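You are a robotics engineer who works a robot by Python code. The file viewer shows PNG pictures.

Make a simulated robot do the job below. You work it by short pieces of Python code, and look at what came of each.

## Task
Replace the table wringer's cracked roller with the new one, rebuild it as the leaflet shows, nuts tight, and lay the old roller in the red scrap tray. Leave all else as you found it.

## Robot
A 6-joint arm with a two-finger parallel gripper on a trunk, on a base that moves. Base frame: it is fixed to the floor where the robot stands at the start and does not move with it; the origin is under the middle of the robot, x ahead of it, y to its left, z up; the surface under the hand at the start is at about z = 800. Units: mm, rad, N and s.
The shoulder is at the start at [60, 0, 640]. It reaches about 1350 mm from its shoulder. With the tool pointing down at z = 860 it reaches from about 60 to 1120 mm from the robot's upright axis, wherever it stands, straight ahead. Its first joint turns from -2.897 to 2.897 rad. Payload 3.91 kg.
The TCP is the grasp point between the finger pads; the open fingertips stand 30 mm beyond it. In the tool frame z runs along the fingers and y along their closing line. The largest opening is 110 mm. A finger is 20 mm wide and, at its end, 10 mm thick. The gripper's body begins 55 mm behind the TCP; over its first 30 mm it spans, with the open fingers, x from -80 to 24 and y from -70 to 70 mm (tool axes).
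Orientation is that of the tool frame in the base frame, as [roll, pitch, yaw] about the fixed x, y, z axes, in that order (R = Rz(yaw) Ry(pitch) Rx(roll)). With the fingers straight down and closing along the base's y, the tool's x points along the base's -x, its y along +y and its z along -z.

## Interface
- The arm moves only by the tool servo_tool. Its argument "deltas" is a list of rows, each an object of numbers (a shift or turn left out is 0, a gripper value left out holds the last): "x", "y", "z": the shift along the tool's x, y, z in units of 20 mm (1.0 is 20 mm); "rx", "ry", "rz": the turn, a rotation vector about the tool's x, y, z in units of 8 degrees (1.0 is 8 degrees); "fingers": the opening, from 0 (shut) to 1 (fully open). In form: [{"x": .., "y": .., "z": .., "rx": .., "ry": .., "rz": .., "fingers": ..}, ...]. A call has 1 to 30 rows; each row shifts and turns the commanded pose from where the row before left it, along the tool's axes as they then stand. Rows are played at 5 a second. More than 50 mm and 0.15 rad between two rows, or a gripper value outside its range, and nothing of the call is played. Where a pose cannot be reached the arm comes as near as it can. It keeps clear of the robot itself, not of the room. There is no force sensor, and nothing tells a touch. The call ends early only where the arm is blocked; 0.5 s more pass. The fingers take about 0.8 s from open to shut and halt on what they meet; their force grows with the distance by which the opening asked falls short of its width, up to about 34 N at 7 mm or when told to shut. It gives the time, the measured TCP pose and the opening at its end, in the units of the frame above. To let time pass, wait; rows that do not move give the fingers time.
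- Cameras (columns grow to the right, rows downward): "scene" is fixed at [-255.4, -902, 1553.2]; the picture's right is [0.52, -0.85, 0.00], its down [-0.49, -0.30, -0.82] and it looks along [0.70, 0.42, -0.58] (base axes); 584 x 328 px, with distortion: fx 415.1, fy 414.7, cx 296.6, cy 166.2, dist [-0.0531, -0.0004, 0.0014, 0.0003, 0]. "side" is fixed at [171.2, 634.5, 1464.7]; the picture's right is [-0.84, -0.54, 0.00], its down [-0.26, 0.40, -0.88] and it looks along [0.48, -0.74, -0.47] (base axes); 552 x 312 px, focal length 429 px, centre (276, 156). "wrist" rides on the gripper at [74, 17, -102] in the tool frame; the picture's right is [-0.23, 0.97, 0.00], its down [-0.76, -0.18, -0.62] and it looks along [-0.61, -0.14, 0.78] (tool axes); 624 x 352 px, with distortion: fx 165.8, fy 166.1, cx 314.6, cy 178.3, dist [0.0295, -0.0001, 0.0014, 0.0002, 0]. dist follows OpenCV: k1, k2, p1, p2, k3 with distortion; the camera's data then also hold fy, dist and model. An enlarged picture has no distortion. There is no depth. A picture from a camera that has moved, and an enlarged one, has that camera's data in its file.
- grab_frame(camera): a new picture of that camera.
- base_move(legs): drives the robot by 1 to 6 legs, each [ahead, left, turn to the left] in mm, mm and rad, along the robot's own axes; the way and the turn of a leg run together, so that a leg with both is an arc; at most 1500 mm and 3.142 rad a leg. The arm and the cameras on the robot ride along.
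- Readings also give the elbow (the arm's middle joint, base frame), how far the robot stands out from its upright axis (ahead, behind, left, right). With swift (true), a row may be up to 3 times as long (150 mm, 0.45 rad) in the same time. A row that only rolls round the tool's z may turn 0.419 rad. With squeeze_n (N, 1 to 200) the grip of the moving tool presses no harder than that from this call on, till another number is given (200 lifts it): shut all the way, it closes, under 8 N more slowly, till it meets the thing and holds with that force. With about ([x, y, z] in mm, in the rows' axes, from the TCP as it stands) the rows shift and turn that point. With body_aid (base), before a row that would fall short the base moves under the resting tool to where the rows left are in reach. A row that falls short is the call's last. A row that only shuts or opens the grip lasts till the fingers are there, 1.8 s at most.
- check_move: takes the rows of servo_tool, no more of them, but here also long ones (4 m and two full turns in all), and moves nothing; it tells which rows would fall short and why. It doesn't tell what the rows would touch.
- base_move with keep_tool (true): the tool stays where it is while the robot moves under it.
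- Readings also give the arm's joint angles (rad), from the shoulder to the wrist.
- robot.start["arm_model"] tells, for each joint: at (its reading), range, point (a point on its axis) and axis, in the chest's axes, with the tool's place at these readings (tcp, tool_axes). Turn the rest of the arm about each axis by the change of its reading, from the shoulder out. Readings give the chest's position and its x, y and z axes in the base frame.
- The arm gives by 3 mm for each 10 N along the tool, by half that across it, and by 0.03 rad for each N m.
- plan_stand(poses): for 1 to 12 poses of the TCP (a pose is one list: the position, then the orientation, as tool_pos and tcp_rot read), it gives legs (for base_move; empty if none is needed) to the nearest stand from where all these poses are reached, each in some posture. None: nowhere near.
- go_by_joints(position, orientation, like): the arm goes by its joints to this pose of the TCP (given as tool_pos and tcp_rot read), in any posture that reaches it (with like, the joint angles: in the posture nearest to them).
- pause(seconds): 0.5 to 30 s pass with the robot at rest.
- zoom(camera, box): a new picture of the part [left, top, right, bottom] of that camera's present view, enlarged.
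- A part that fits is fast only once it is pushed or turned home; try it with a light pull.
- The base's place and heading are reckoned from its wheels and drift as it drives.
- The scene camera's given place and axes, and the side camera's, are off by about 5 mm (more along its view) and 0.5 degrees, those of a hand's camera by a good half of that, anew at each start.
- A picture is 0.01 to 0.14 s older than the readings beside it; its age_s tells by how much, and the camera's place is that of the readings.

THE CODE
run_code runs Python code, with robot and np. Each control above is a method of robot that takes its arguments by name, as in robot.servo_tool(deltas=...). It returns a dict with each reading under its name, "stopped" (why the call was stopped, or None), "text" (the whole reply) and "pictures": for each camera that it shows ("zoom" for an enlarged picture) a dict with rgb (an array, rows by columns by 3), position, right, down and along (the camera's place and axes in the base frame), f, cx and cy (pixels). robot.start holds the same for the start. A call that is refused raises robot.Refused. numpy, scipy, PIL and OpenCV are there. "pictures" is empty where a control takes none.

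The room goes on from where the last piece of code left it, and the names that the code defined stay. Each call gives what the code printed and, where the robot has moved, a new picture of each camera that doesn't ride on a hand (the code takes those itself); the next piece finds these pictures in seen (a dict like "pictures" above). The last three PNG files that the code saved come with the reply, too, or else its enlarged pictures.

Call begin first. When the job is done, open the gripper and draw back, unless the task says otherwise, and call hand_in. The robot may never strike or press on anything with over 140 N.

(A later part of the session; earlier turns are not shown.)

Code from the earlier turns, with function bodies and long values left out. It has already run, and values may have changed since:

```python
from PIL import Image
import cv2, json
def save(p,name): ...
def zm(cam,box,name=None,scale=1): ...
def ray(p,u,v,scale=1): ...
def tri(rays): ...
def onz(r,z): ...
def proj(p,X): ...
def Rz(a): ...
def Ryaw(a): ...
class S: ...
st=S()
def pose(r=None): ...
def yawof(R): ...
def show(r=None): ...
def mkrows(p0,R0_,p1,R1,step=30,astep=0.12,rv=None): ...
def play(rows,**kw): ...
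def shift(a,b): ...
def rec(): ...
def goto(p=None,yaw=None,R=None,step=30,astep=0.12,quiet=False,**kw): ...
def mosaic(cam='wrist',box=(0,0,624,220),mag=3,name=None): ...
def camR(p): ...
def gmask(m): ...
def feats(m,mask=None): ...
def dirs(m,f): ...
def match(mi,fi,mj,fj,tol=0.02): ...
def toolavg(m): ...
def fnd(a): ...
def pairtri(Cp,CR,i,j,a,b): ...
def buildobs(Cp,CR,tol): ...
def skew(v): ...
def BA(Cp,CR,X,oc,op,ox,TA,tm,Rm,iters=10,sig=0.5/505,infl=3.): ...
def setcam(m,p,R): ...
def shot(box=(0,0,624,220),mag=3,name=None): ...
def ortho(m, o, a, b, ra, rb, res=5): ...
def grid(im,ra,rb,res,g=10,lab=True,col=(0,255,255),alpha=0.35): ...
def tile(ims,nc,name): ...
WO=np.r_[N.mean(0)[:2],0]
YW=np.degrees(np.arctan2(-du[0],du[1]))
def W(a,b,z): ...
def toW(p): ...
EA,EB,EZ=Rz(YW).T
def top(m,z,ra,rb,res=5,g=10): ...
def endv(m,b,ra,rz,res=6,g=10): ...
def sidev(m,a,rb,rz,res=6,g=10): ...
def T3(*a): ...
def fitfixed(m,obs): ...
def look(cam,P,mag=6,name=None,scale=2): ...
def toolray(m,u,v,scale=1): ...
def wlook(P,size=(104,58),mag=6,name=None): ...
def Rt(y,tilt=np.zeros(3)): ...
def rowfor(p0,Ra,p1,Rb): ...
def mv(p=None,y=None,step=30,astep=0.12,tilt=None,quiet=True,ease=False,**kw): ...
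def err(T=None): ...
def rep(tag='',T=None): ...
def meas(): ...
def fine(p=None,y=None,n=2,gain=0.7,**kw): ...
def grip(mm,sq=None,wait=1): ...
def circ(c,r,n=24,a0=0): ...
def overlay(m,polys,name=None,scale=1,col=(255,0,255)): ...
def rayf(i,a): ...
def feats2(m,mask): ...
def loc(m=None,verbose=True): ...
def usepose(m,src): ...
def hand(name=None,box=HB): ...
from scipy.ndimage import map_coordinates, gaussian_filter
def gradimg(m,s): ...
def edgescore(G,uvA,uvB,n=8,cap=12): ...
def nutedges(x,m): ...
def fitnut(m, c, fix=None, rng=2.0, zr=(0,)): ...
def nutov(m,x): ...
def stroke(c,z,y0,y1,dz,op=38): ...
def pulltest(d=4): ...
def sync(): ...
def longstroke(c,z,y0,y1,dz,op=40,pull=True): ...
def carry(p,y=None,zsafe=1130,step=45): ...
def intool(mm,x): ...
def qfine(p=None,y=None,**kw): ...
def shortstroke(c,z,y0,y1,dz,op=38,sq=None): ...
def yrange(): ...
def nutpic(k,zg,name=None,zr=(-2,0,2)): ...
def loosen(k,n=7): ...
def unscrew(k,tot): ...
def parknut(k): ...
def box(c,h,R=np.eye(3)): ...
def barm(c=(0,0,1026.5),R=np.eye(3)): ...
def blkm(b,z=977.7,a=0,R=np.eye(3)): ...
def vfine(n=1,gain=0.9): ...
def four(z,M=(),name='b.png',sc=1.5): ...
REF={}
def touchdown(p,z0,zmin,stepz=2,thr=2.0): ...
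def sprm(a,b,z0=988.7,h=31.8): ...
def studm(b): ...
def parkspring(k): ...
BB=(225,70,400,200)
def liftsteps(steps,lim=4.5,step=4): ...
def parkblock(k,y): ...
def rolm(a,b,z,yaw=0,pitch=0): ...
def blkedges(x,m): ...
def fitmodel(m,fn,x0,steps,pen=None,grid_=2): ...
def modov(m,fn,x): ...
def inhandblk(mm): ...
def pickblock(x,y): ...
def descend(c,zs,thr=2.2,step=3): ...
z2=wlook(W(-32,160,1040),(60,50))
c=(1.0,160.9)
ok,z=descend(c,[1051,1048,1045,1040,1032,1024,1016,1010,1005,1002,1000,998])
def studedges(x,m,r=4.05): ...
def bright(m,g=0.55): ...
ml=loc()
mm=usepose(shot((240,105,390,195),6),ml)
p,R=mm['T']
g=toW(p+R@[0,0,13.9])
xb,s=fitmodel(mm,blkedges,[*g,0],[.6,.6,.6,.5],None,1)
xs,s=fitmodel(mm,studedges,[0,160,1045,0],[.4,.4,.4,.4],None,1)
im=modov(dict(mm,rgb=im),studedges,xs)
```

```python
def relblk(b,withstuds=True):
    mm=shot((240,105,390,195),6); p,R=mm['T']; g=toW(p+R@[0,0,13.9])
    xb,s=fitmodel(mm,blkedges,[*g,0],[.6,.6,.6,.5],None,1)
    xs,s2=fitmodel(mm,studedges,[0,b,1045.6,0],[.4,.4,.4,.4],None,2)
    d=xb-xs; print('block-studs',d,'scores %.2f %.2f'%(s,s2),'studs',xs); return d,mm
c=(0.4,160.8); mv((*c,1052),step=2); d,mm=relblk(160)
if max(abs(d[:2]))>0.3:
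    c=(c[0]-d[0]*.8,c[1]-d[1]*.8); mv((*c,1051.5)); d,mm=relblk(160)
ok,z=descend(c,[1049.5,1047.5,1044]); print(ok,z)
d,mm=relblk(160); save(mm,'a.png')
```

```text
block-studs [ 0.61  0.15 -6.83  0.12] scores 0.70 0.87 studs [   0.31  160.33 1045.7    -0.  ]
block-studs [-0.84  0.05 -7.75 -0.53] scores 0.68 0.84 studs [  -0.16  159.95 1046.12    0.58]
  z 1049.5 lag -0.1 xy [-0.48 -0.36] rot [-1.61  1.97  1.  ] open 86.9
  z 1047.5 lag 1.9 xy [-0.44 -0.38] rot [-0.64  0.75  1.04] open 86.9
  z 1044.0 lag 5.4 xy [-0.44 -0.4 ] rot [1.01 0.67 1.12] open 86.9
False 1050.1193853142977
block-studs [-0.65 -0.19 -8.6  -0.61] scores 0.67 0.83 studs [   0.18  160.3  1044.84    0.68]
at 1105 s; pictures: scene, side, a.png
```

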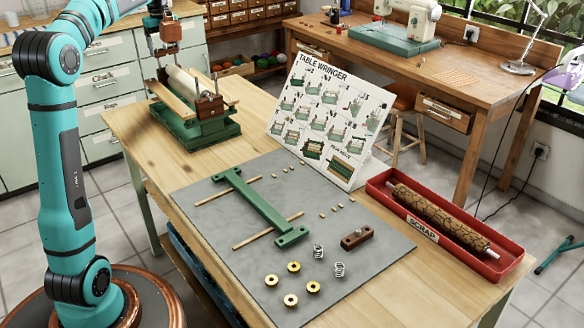

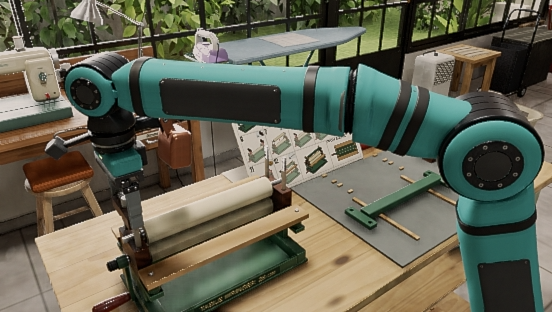

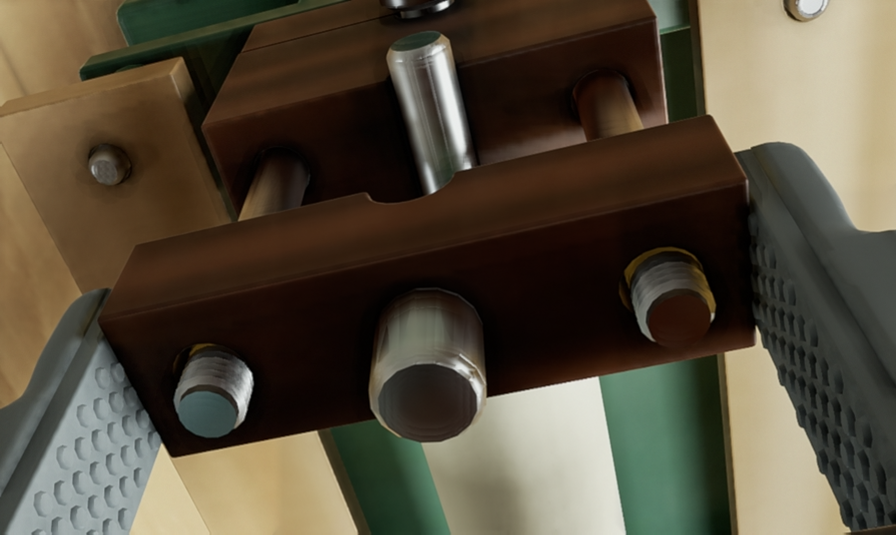

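```python
print(c); mv((*c,1046.5),step=2); rep()
for k in range(1,7):
    mv((c[0]+0.35*k,c[1]+0.05*k,1046.5)); rep()
    if st.last['tool_pos'][2]<1048.2: break
d,mm=relblk(160); save(mm,'a.png')
```

```text
(np.float64(-0.08660549772016501), np.float64(160.68150933445008))
 tgt [  -0.09  160.68 1046.5 ] y -90.2 err [-1.16 -0.75  3.4 ] mrad [-2.    1.6   0.05] open 86.9 j6 2.309
 tgt [   0.26  160.73 1046.5 ] y -90.2 err [-1.47 -0.89  3.4 ] mrad [0.   1.59 0.05] open 86.9 j6 2.309
 tgt [   0.61  160.78 1046.5 ] y -90.2 err [-1.82 -0.94  3.4 ] mrad [0.   1.59 0.05] open 86.9 j6 2.309
 tgt [   0.96  160.83 1046.5 ] y -90.2 err [-2.13 -1.08  3.3 ] mrad [-0.   -0.59  2.05] open 86.9 j6 2.307
 tgt [   1.31  160.88 1046.5 ] y -90.2 err [-2.48 -1.13  3.3 ] mrad [-0.   -0.59  2.05] open 86.9 j6 2.307
 tgt [   1.66  160.93 1046.5 ] y -90.2 err [-2.37 -1.    3.1 ] mrad [-1.01 -2.59  1.05] open 86.9 j6 2.309
 tgt [   2.01  160.98 1046.5 ] y -90.2 err [-1.86 -1.04  3.7 ] mrad [-1.01 -2.59  1.05] open 86.9 j6 2.309
block-studs [ 0.52 -0.21 -8.93 -0.66] scores 0.69 0.83 studs [  -0.4   160.57 1045.04    0.71]
at 1108 s; pictures: scene, side, a.png
```

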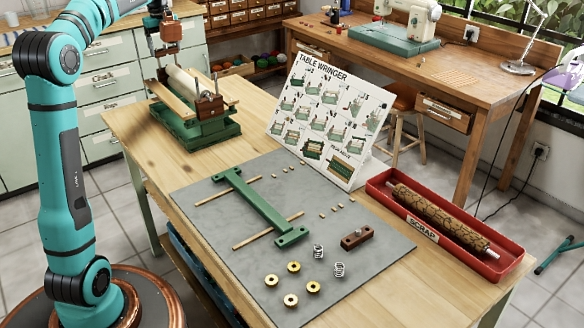

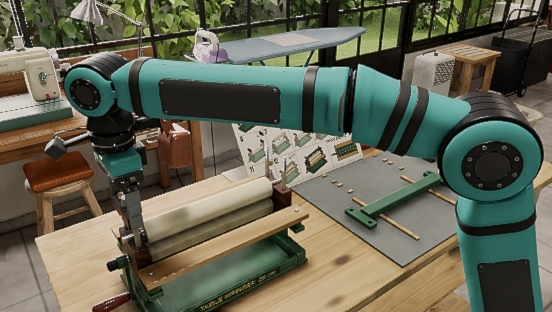

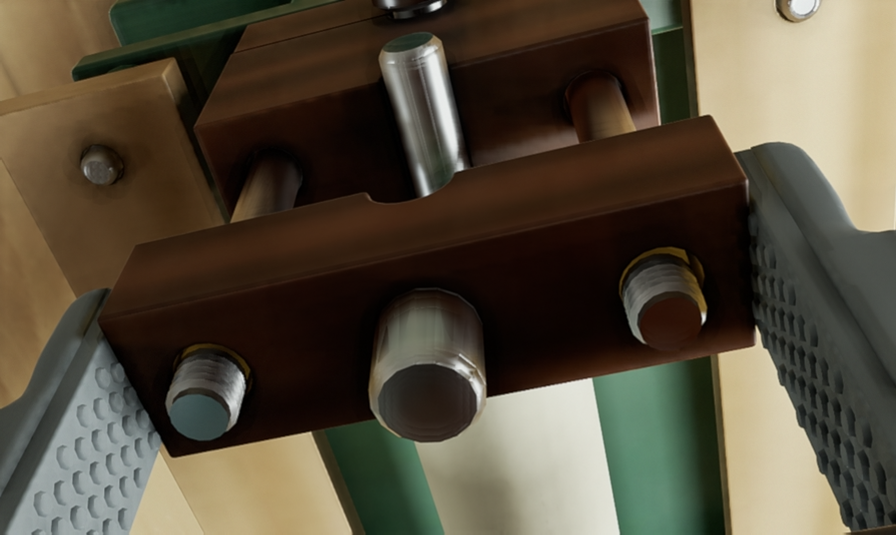

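```python
c=(0.9,160.8); mv((*c,1052),step=2); rep()
d,mm=relblk(160)
q=look('side',W(-30,160,1000),6)
def sv(q,a,rz): return grid(ortho(bright(q),W(a,0,0),-EB,-EZ,(-180,-140),(-rz[1],-rz[0]),12),(-180,-140),(-rz[1],-rz[0]),12,2,alpha=0.25)
tile([sv(q,-44,(955,1045)),sv(q,-32,(955,1045)),sv(REF['blkL74'][2],-44,(985,1075))],3,'a.png')
tile([top(bright(mm),1045.6,(-42,42),(148,172),16,2)],1,'b.png')
```

```text
tgt [   0.9  160.8 1052. ] y -90.2 err [-0.51 -0.65 -1.6 ] mrad [-2.99  3.6  -0.96] open 86.9 j6 2.311
block-studs [ 0.72  0.01 -8.61 -0.69] scores 0.69 0.83 studs [   0.14  160.11 1044.94    0.71]
at 1109 s; pictures: scene, side, a.png, b.png
```

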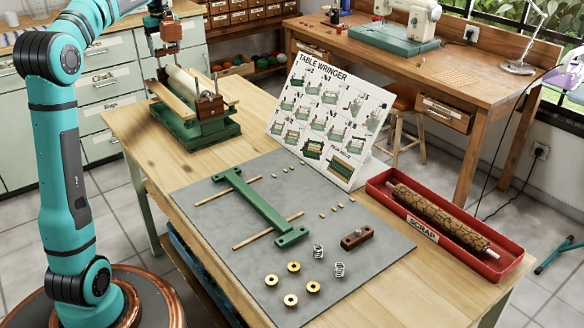

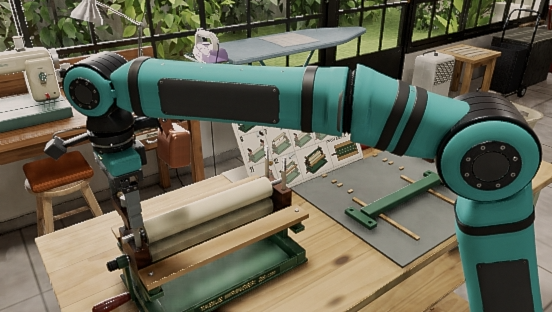

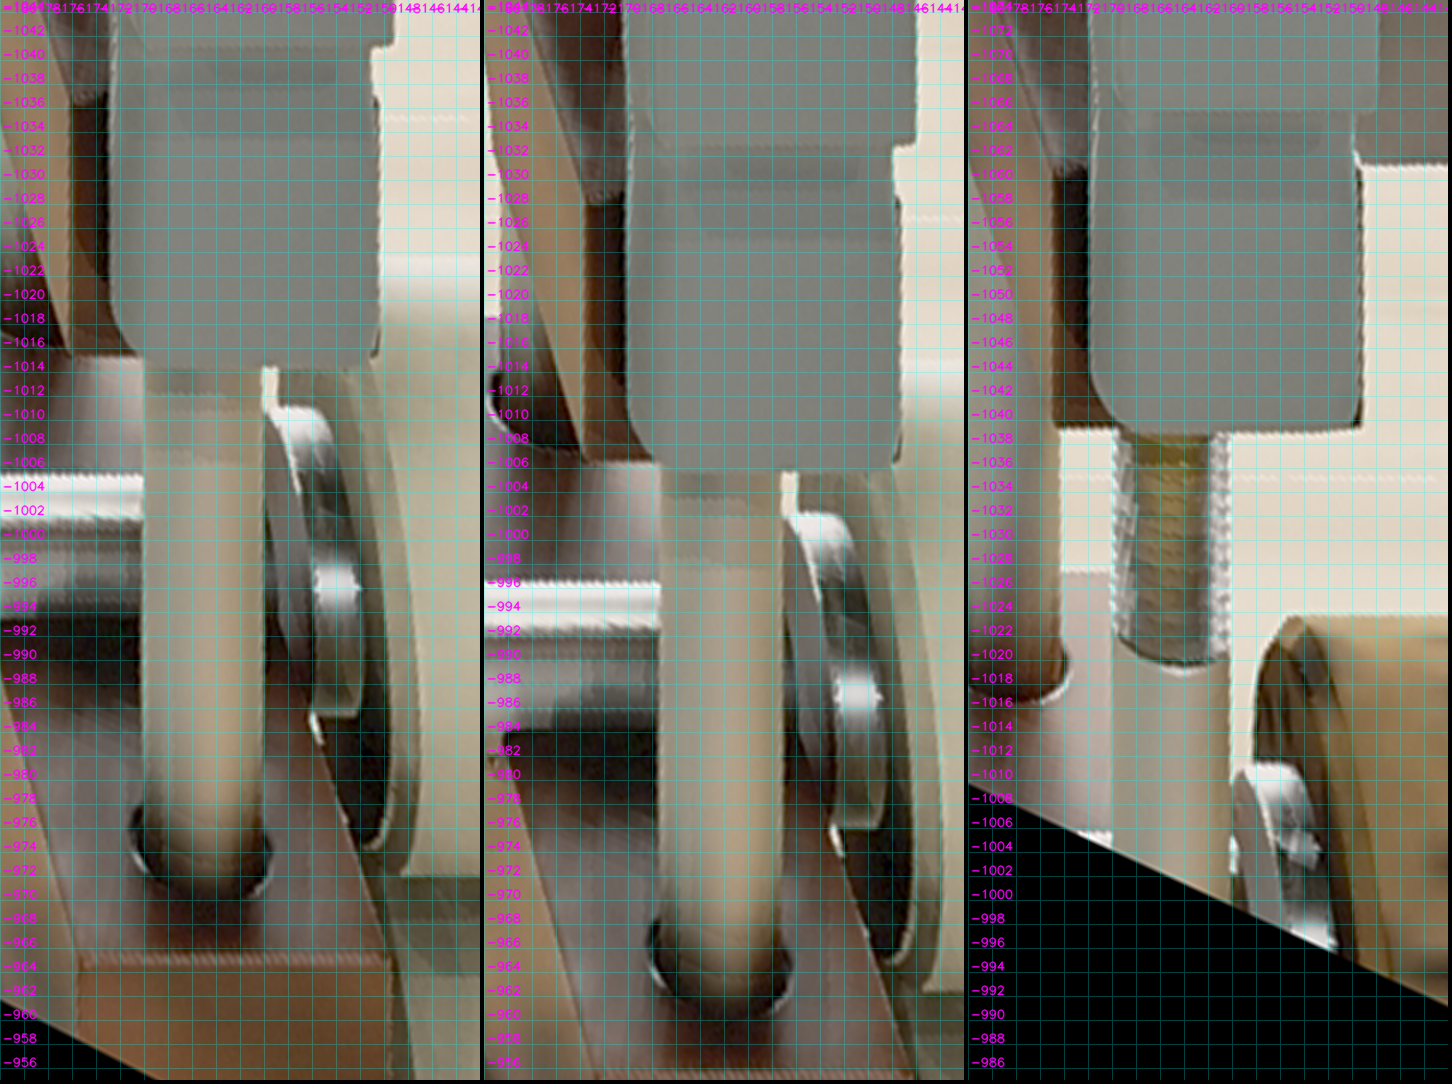

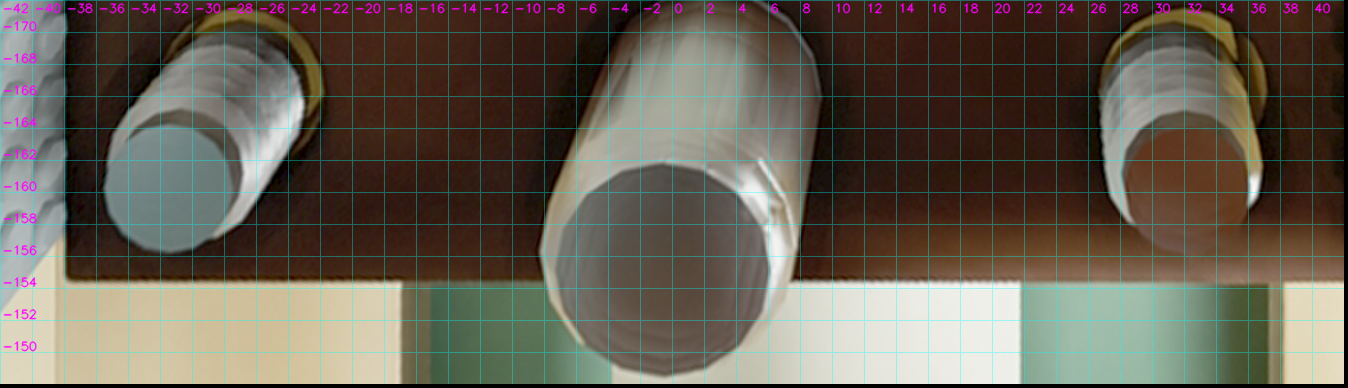

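```python
def bside(zb):
    q=look('side',W(-30,160,1000),6)
    im=ortho(bright(q),W(-44,0,0),-EB,-EZ,(-180,-140),(-(zb+19),-(zb+3)),12).astype(float).mean(0)
    g=np.linalg.norm(np.gradient(gaussian_filter(im,(1.5,0)),axis=0),axis=1); i=55+g[55:100].argmax()
    i=i+0.5*(g[i-1]-g[i+1])/(g[i-1]-2*g[i]+g[i+1]); return (81-i)/12
def offL():
    d,mm=relblk(160); zb=mm['T'][0][2]-35.9; db=bside(zb)-0.25*d[0]; print('   offset a %.2f b %.2f'%(d[0],db),'zb %.1f'%zb); return np.array([d[0],db])
c=np.array([0.9,160.8]); o=offL()
for k in range(5):
    c=c-0.8*o; mv((*c,1062),step=4); mv((*c,1052),step=3); o=offL()
    if np.linalg.norm(o)<0.4: break
print(c)
ok,z=descend(c,[1049.5,1047.5,1045]); print(ok,z); offL();
```

```text
block-studs [ 0.63 -0.33 -9.   -0.47] scores 0.69 0.84 studs [   0.22  160.46 1045.34    0.5 ]
   offset a 0.63 b 0.89 zb 1014.4
block-studs [-0.91 -0.28 -7.28  0.2 ] scores 0.68 0.86 studs [   0.36  160.62 1046.34    0.1 ]
   offset a -0.91 b 0.46 zb 1017.0
block-studs [-0.62 -0.05 -6.85  0.23] scores 0.67 0.87 studs [   0.18  160.52 1045.74    0.05]
   offset a -0.62 b 0.27 zb 1016.7
block-studs [-0.25 -0.24 -7.56  0.01] scores 0.65 0.86 studs [  -0.27  160.91 1045.67    0.2 ]
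   offset a -0.25 b 0.11 zb 1015.9
[  1.62 159.51]
  z 1049.5 lag -0.2 xy [-1.04  0.14] rot [2.02 1.79 3.98] open 86.9
  z 1047.5 lag 0.3 xy [-2.    0.05] rot [1.22 2.02 3.9 ] open 86.9
  z 1045.0 lag 0.1 xy [-2.31  0.29] rot [1.12 2.08 4.04] open 86.9
True 1044.877654362932
block-studs [  0.07  -0.18 -14.16   0.97] scores 0.61 0.90 studs [  -0.71  159.76 1045.58    0.03]
   offset a 0.07 b 0.31 zb 1009.0
at 1117 s; pictures: scene, side, 1783_zoom.png, 1784_zoom.png, 1785_zoom.png
```

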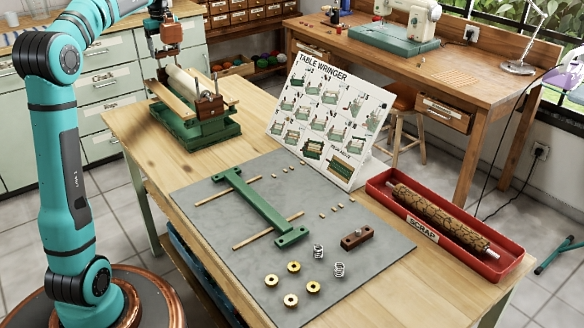

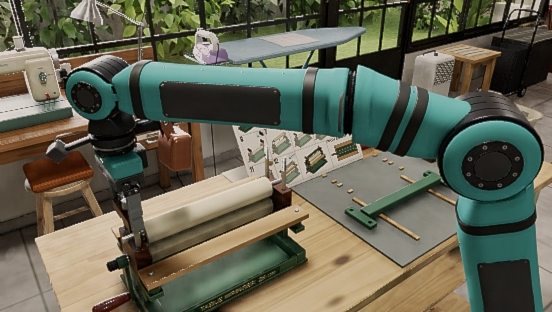

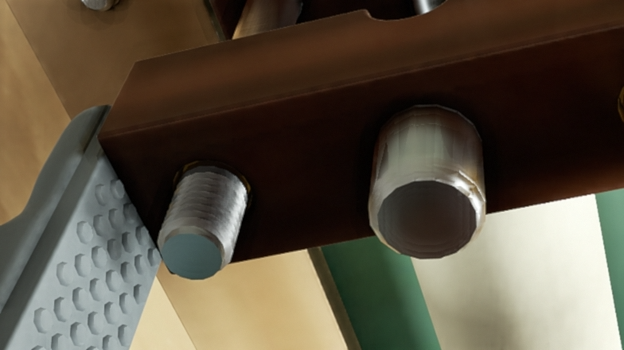

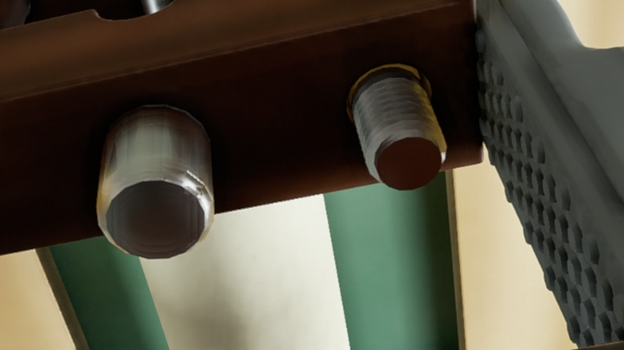

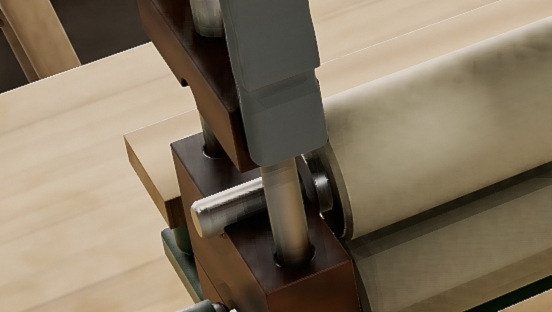

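```python
ok,z=descend(c,[1038,1030,1024,1018,1012,1007,1004,1002,1000,998.5],thr=2.5); print(ok,z)
mm=shot(BB,5); tile([REF['blkL']['rgb'],mm['rgb']],2,'a.png'); overlay(look('side',W(0,160,990),6),blkm(160),'b.png',2);
```

```text
z 1038.0 lag 0.6 xy [-1.9   0.58] rot [0.4  1.64 3.44] open 86.9
  z 1030.0 lag 0.1 xy [-0.93 -0.32] rot [1.7  2.26 4.39] open 86.9
  z 1024.0 lag -0.6 xy [-0.34  0.53] rot [2.03 1.64 3.41] open 86.9
  z 1018.0 lag -0.2 xy [-1.04 -0.51] rot [1.64 2.27 3.56] open 86.9
  z 1012.0 lag -0.7 xy [-1.56 -0.03] rot [1.38 2.18 3.49] open 86.9
  z 1007.0 lag 0.4 xy [-1.09 -0.48] rot [0.37 2.82 3.94] open 86.9
  z 1004.0 lag 1.2 xy [-1.57  0.16] rot [0.27 1.78 3.84] open 86.9
  z 1002.0 lag 0.8 xy [-2.48 -0.09] rot [1.41 2.38 4.47] open 86.9
  z 1000.0 lag 2.5 xy [-2.58 -0.19] rot [1.42 1.98 4.51] open 86.9
False 1002.4157417025104
at 1124 s; pictures: scene, side, a.png, b.png
```

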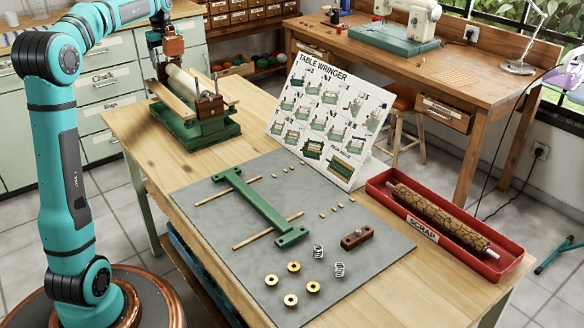

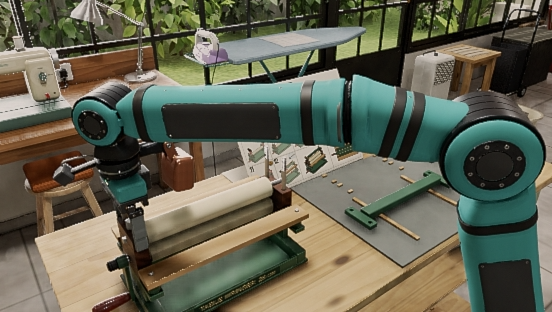

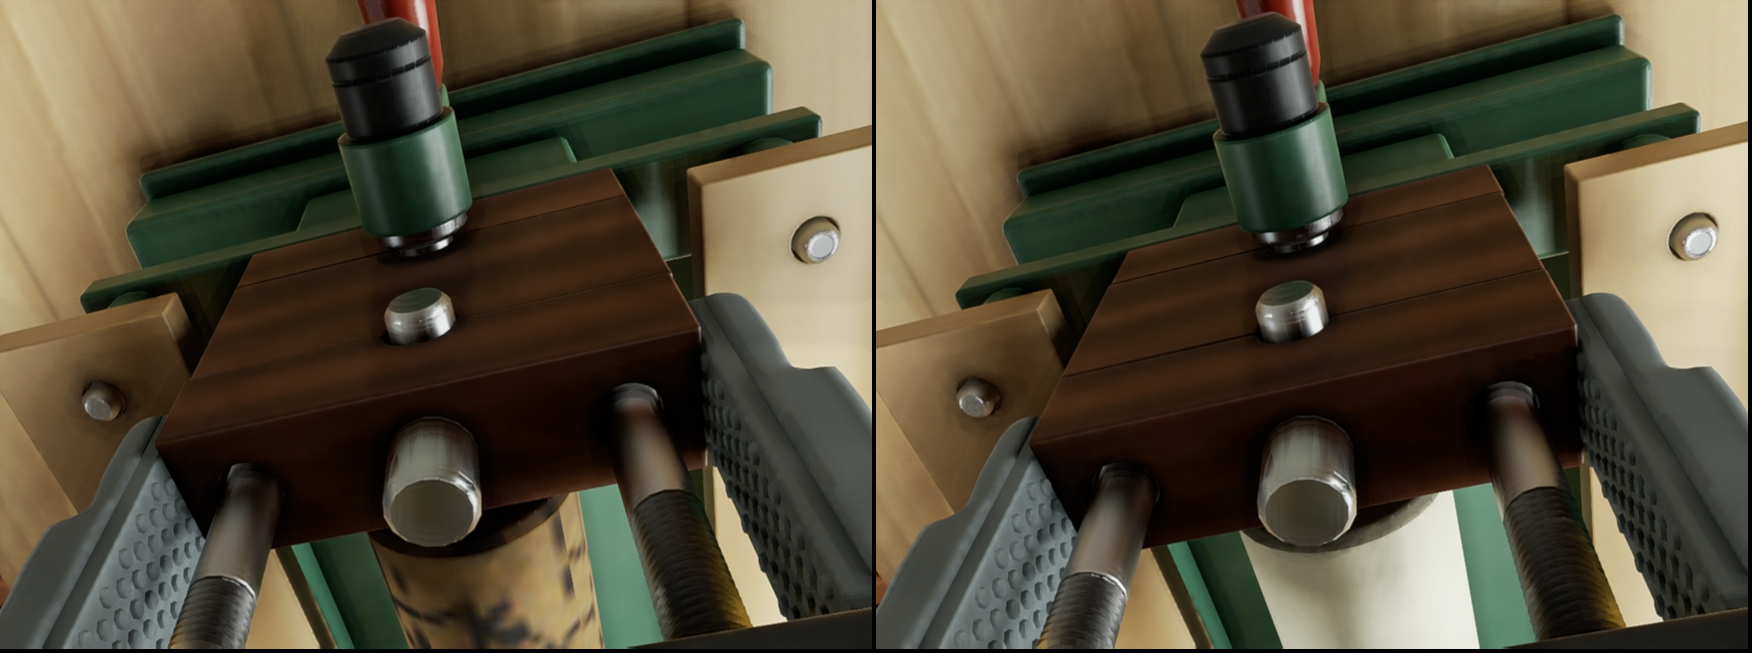

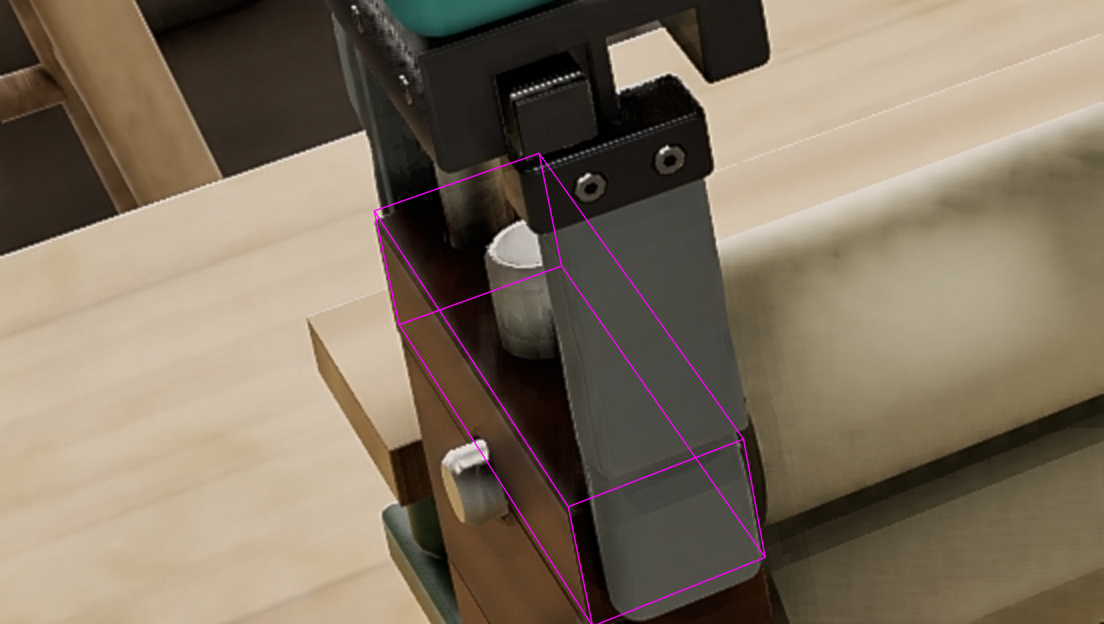

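```python
mv((c[0]-1,c[1],1001.8),step=2); grip(92); grip(104); sync(); mv((0,160,1090),step=12)
overlay(look('side',W(0,160,990),6),blkm(160),'c.png',2)
carry((59,-790,880),90); fine(n=2)
mm=shot(BB,5); x,s=fitmodel(mm,blkedges,[59.3,-790,830,0],[.6,.6,.6,.5],lambda x:0.01*(x[2]-830.3)**2); print(x,s)
assert s>0.6
mm=pickblock(x,90)
carry((0,-160,1100),90,zsafe=1130); fine(n=2)
fine((0,-160,1087),n=1,step=6)
ml=loc(); mm=usepose(shot(BB,5),ml); rep('vis',ml['T']); x=inhandblk(mm)
def svR(q,a,rz): return grid(ortho(bright(q),W(a,0,0),-EB,-EZ,(135,185),(-rz[1],-rz[0]),8),(135,185),(-rz[1],-rz[0]),8,5,alpha=0.25)
q=look('side',W(-30,-160,1015),6); q2=look('scene',W(0,-160,1015),6)
tile([svR(q,-44,(950,1080)),grid(ortho(bright(q2),W(0,-173,0),EA,-EZ,(-55,55),(-1080,-950),8),(-55,55),(-1080,-950),8,5,alpha=.25)],2,'a.png')
```

```text
fine tgt [  59. -790.  880.] y 90.0 err [ 1.21 -1.09 -0.57] mrad [-3.68  3.69 -2.8 ] open 104.0 j6 -2.236
[  59.59 -790.21  829.59   -0.59] 0.9218928640402126
fine tgt [  59.59 -790.21  843.7 ] y 89.4 err [ 0.58 -0.51 -0.06] mrad [-0.78 -2.26 -2.63] open 104.0 j6 -2.231
86.6
 tgt [  59.59 -790.21  843.7 ] y 89.4 err [ 0.39 -0.67 -0.4 ] mrad [-0.02 -1.59 -0.72] open 86.6 j6 -2.231
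 tgt [  59.59 -790.21  851.7 ] y 89.4 err [-0.08 -0.86  0.5 ] mrad [ 0.98 -1.6  -0.73] open 86.6 j6 -2.232
 tgt [  59.59 -790.21  876.7 ] y 89.4 err [-0.6  -0.63 -0.6 ] mrad [-0.03 -2.59 -1.72] open 86.6 j6 -2.231
block [  59.91 -788.8   862.47   -0.39   -1.46] 0.93 in tool [-1.58 -0.25 13.42]
fine tgt [  -0. -160. 1100.] y 90.0 err [ 0.11  0.94 -1.05] mrad [-3.82  1.78  2.91] open 86.6 j6 -1.276
fine tgt [  -0. -160. 1087.] y 90.0 err [-1.13  0.57  0.06] mrad [ 2.25 -2.78  3.62] open 86.6 j6 -1.276
loc n 274 inl 201 med 0.50 corr [-0.27 -0.08 -0.16] [ 0.01 -1.38 -0.38] sd [0.16 0.13 0.12]
vis tgt [  -0. -160. 1087.] y 90.0 err [-1.4   0.5  -0.11] mrad [ 2.25 -4.16  3.25] open 86.6 j6 -1.276
block [  -1.61 -158.1  1073.86    0.38   -1.18] 0.75 in tool [-1.38  0.25 13.03]
at 1160 s; pictures: scene, side, c.png, a.png
```

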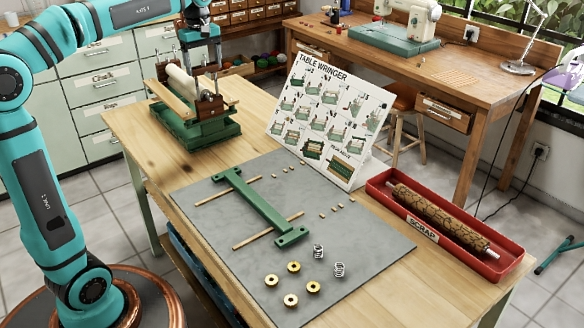

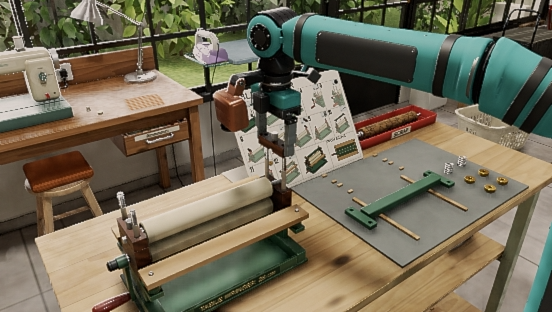

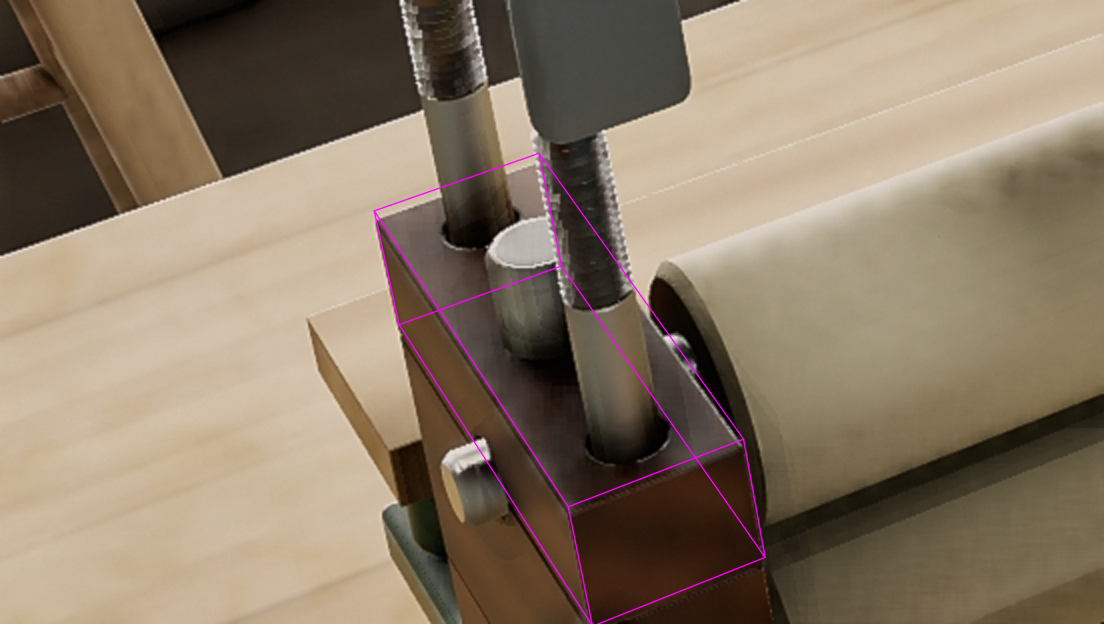

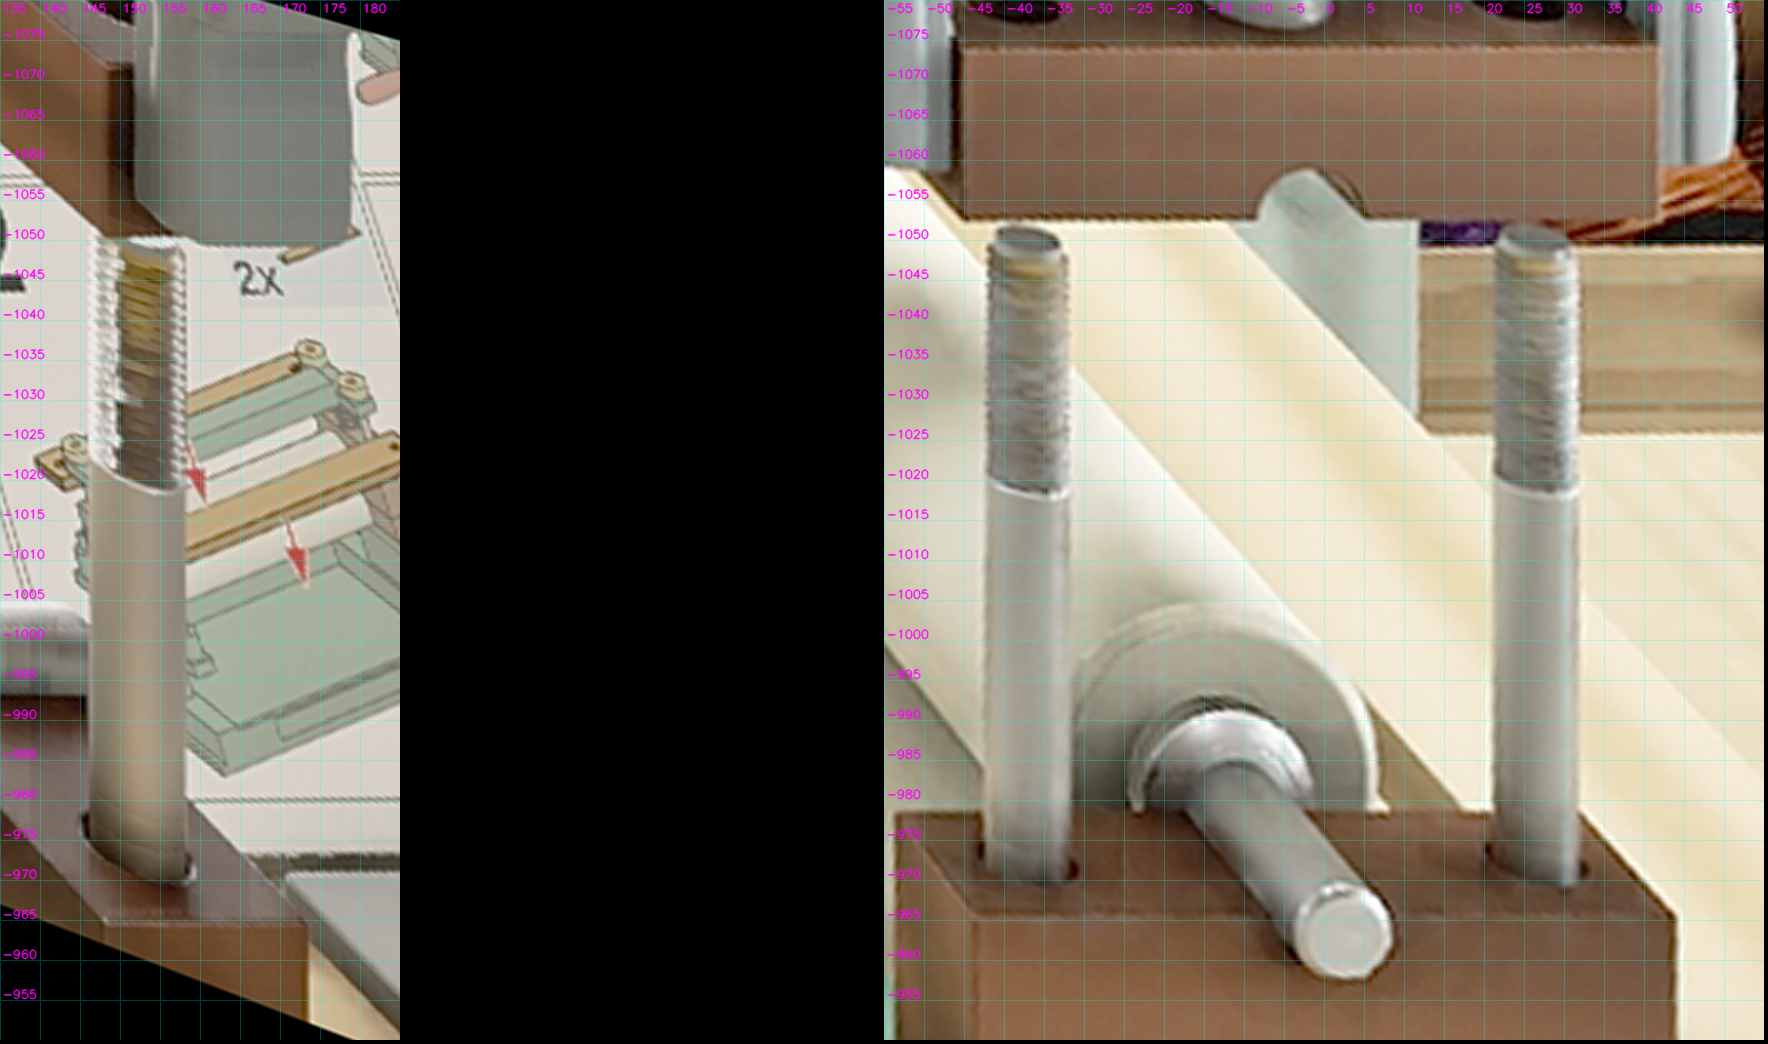

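```python
def peak(prof,x0,w,sig=1.5):
    g=np.linalg.norm(np.gradient(gaussian_filter(prof,(sig,0)),axis=0),axis=1); lo=int(x0-w); i=lo+g[lo:int(x0+w)].argmax()
    return i+0.5*(g[i-1]-g[i+1])/(g[i-1]-2*g[i]+g[i+1])
def offR(name=None):
    zb=st.last['tool_pos'][2]-35.3
    q=bright(look('side',W(-30,-160,1015),6)); q2=bright(look('scene',W(0,-160,1015),6))
    def pr(z0,z1):
        return (ortho(q,W(-44,0,0),-EB,-EZ,(135,185),(-z1,-z0),8).astype(float).mean(0),ortho(q2,W(0,-173,0),EA,-EZ,(-55,55),(-z1,-z0),8).astype(float).mean(0))
    s1,s2=pr(zb+3,zb+17); r1,r2=pr(955,963)
    e1=peak(s1,105,18); f1=peak(r1,104,6); e2=peak(s2,91,22); f2=peak(r2,91,5)
    u=-(e1-f1)/8; v=(e2-f2)/8
    o=np.linalg.solve([[0.74,1],[1,-0.41]],[u,v]); print('   edges',np.array([e1,f1,e2,f2]),'offset',o)
    if name: tile([svR(q,-44,(950,1080)),grid(ortho(q2,W(0,-173,0),EA,-EZ,(-55,55),(-1080,-950),8),(-55,55),(-1080,-950),8,5,alpha=.25)],2,name)
    return o
c=np.array([0,-160.]); o=offR()
for k in range(5):
    c=c-0.8*o; mv((*c,1096),89.8,step=4); mv((*c,1085),step=3); o=offR('a.png')
    if np.linalg.norm(o)<0.5: break
print(c)
```

```text
edges [107.43 103.66  77.78  94.78] offset [-1.78  0.84]
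   edges [103.33 103.6   78.91  94.96] offset [-1.53  1.16]
   edges [122.86 103.63 102.85  94.79] offset [ 0.02 -2.42]
   edges [109.41 103.71  90.97  94.83] offset [-0.59 -0.27]
   edges [107.63 103.6   92.86  94.71] offset [-0.34 -0.26]
[   3.11 -159.46]
at 1169 s; pictures: scene, side, a.png
```

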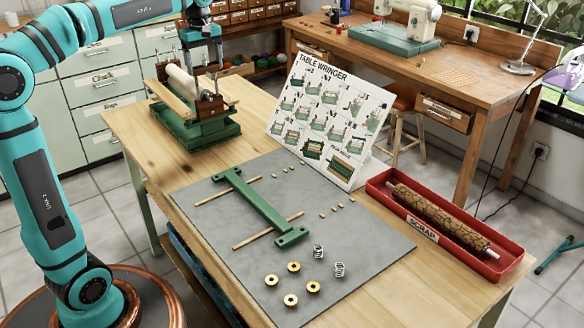

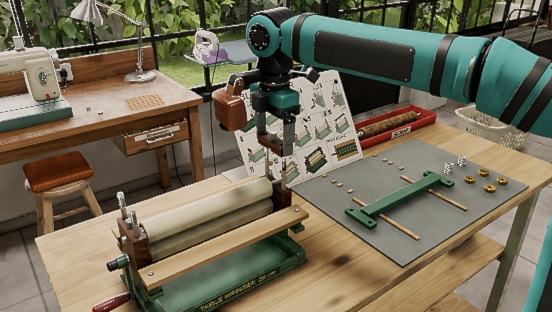

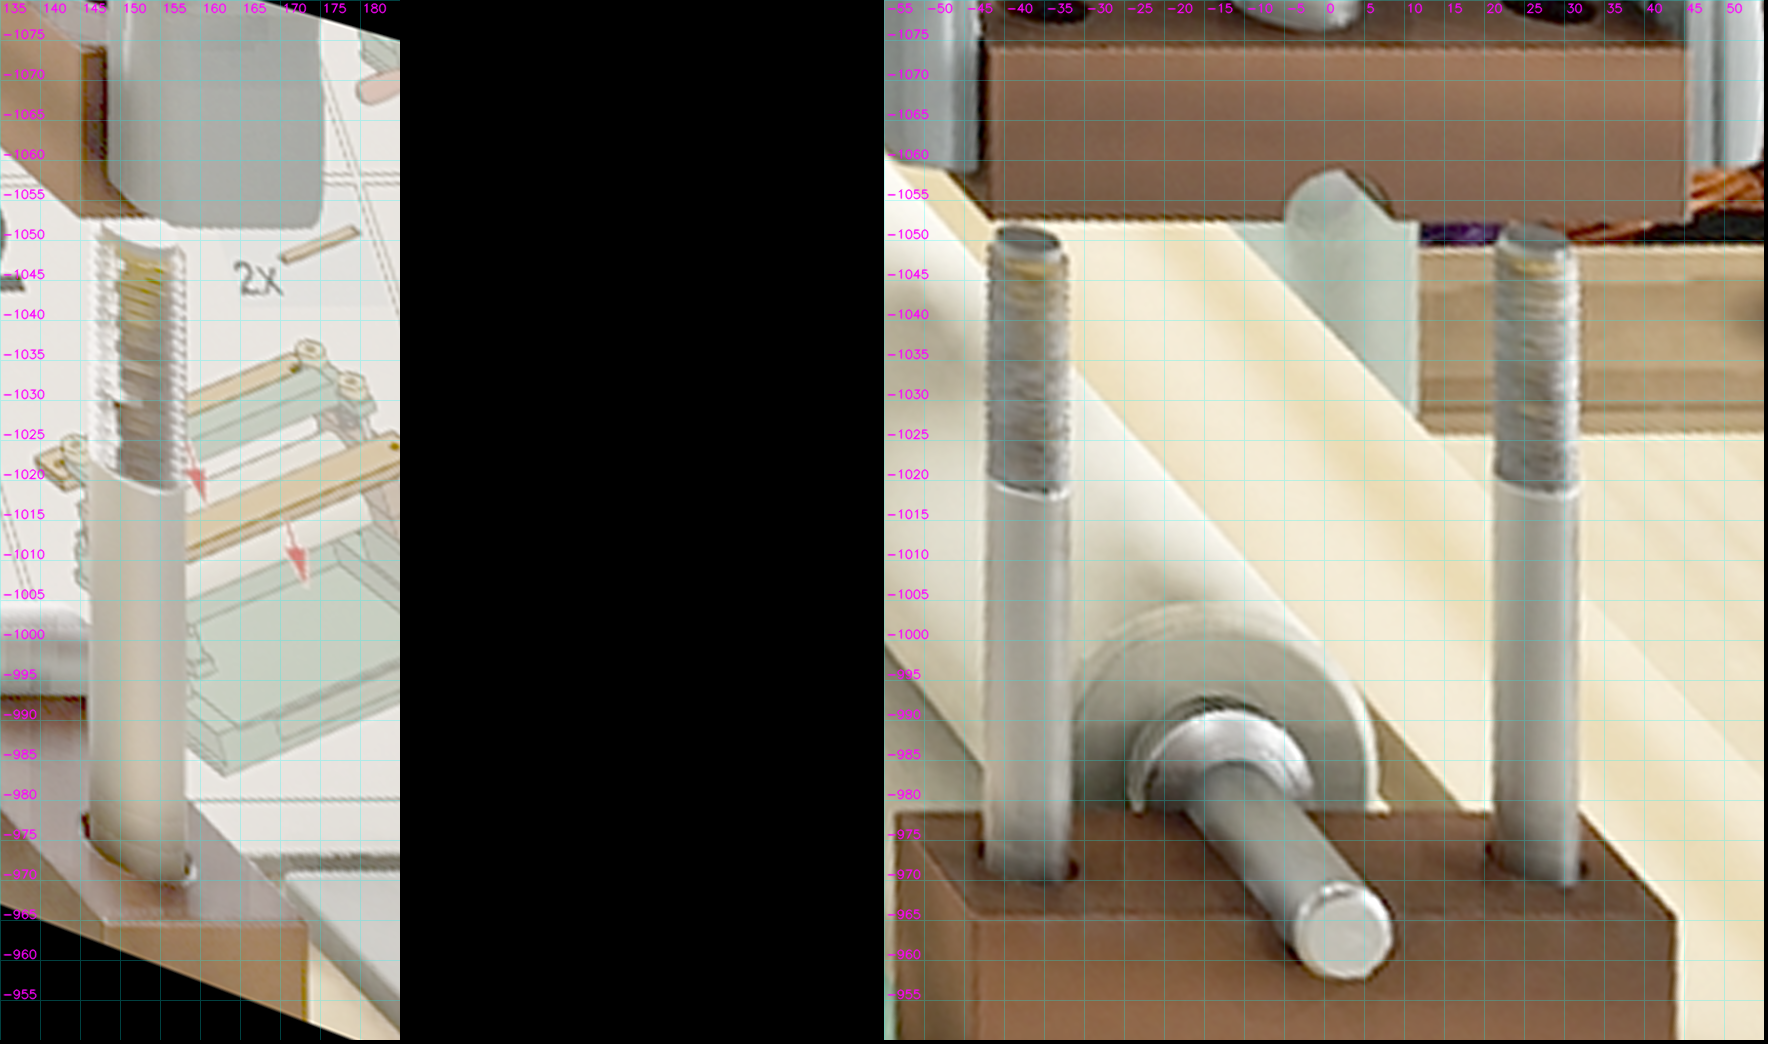

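```python
def speak(prof,x0,w,sig=1.5):
    g=np.gradient(gaussian_filter(prof,sig)); lo=int(x0-w); i=lo+g[lo:int(x0+w)].argmax()
    return i+0.5*(g[i-1]-g[i+1])/(g[i-1]-2*g[i]+g[i+1])
def offR(name=None):
    zb=st.last['tool_pos'][2]-35.3
    q=bright(look('side',W(-30,-160,1015),6)); q2=bright(look('scene',W(0,-160,1015),6))
    def pr(z0,z1):
        return (ortho(q,W(-44,0,0),-EB,-EZ,(135,185),(-z1,-z0),8).astype(float).mean(0),ortho(q2,W(0,-173,0),EA,-EZ,(-55,55),(-z1,-z0),8).astype(float).mean(0))
    s1,s2=pr(zb+8,zb+19); r1,r2=pr(955,963)
    e1=speak(-s1[:,0],104,34); f1=peak(r1,104,6)
    eL=speak(s2[:,0]-s2[:,2],91,30); eR=speak(s2[:,2]-s2[:,0],793,30); fR=speak(r2[:,2],793,8)
    u=-(e1-f1)/8; v=((eL+eR)/2-(fR-351))/8
    o=np.linalg.solve([[0.74,1],[1,-0.44]],[u,v]); print('   edges',np.array([e1,f1,eL,eR,fR]),'width %.1f'%((eR-eL)/8),'offset',o)
    if name: tile([svR(q,-44,(950,1080)),grid(ortho(q2,W(0,-173,0),EA,-EZ,(-55,55),(-1080,-950),8),(-55,55),(-1080,-950),8,5,alpha=.25)],2,name)
    return o
o=offR()
for k in range(5):
    c=c-0.7*o; mv((*c,1096),step=4); mv((*c,1085),step=3); o=offR('a.png')
    if np.linalg.norm(o)<0.5: break
print(c); ml=loc(); mm=usepose(shot(BB,5),ml); rep('vis',ml['T']); x=inhandblk(mm)
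```

```text
edges [ 81.1  103.69  99.29 802.66 791.9 ] width 87.9 offset [1.89 1.43]
   edges [ 87.76 103.61  93.21 796.99 791.89] width 88.0 offset [1.05 1.2 ]
   edges [104.39 103.64  93.   797.48 791.91] width 88.1 offset [ 0.38 -0.37]
   edges [100.89 103.62  88.71 792.56 791.91] width 88.0 offset [0.09 0.28]
[   0.78 -161.04]
loc n 303 inl 238 med 0.49 corr [-0.57 -0.29 -0.14] [-0.79 -1.23  0.16] sd [0.14 0.11 0.11]
vis tgt [   0.78 -161.04 1085.  ] y 89.8 err [-0.22  0.57  1.76] mrad [ 1.63 -2.58 -2.23] open 86.6 j6 -1.271
block [   0.4  -159.09 1073.78   -0.15   -1.01] 0.77 in tool [-1.35  0.2  12.98]
at 1175 s; pictures: scene, side, a.png
```

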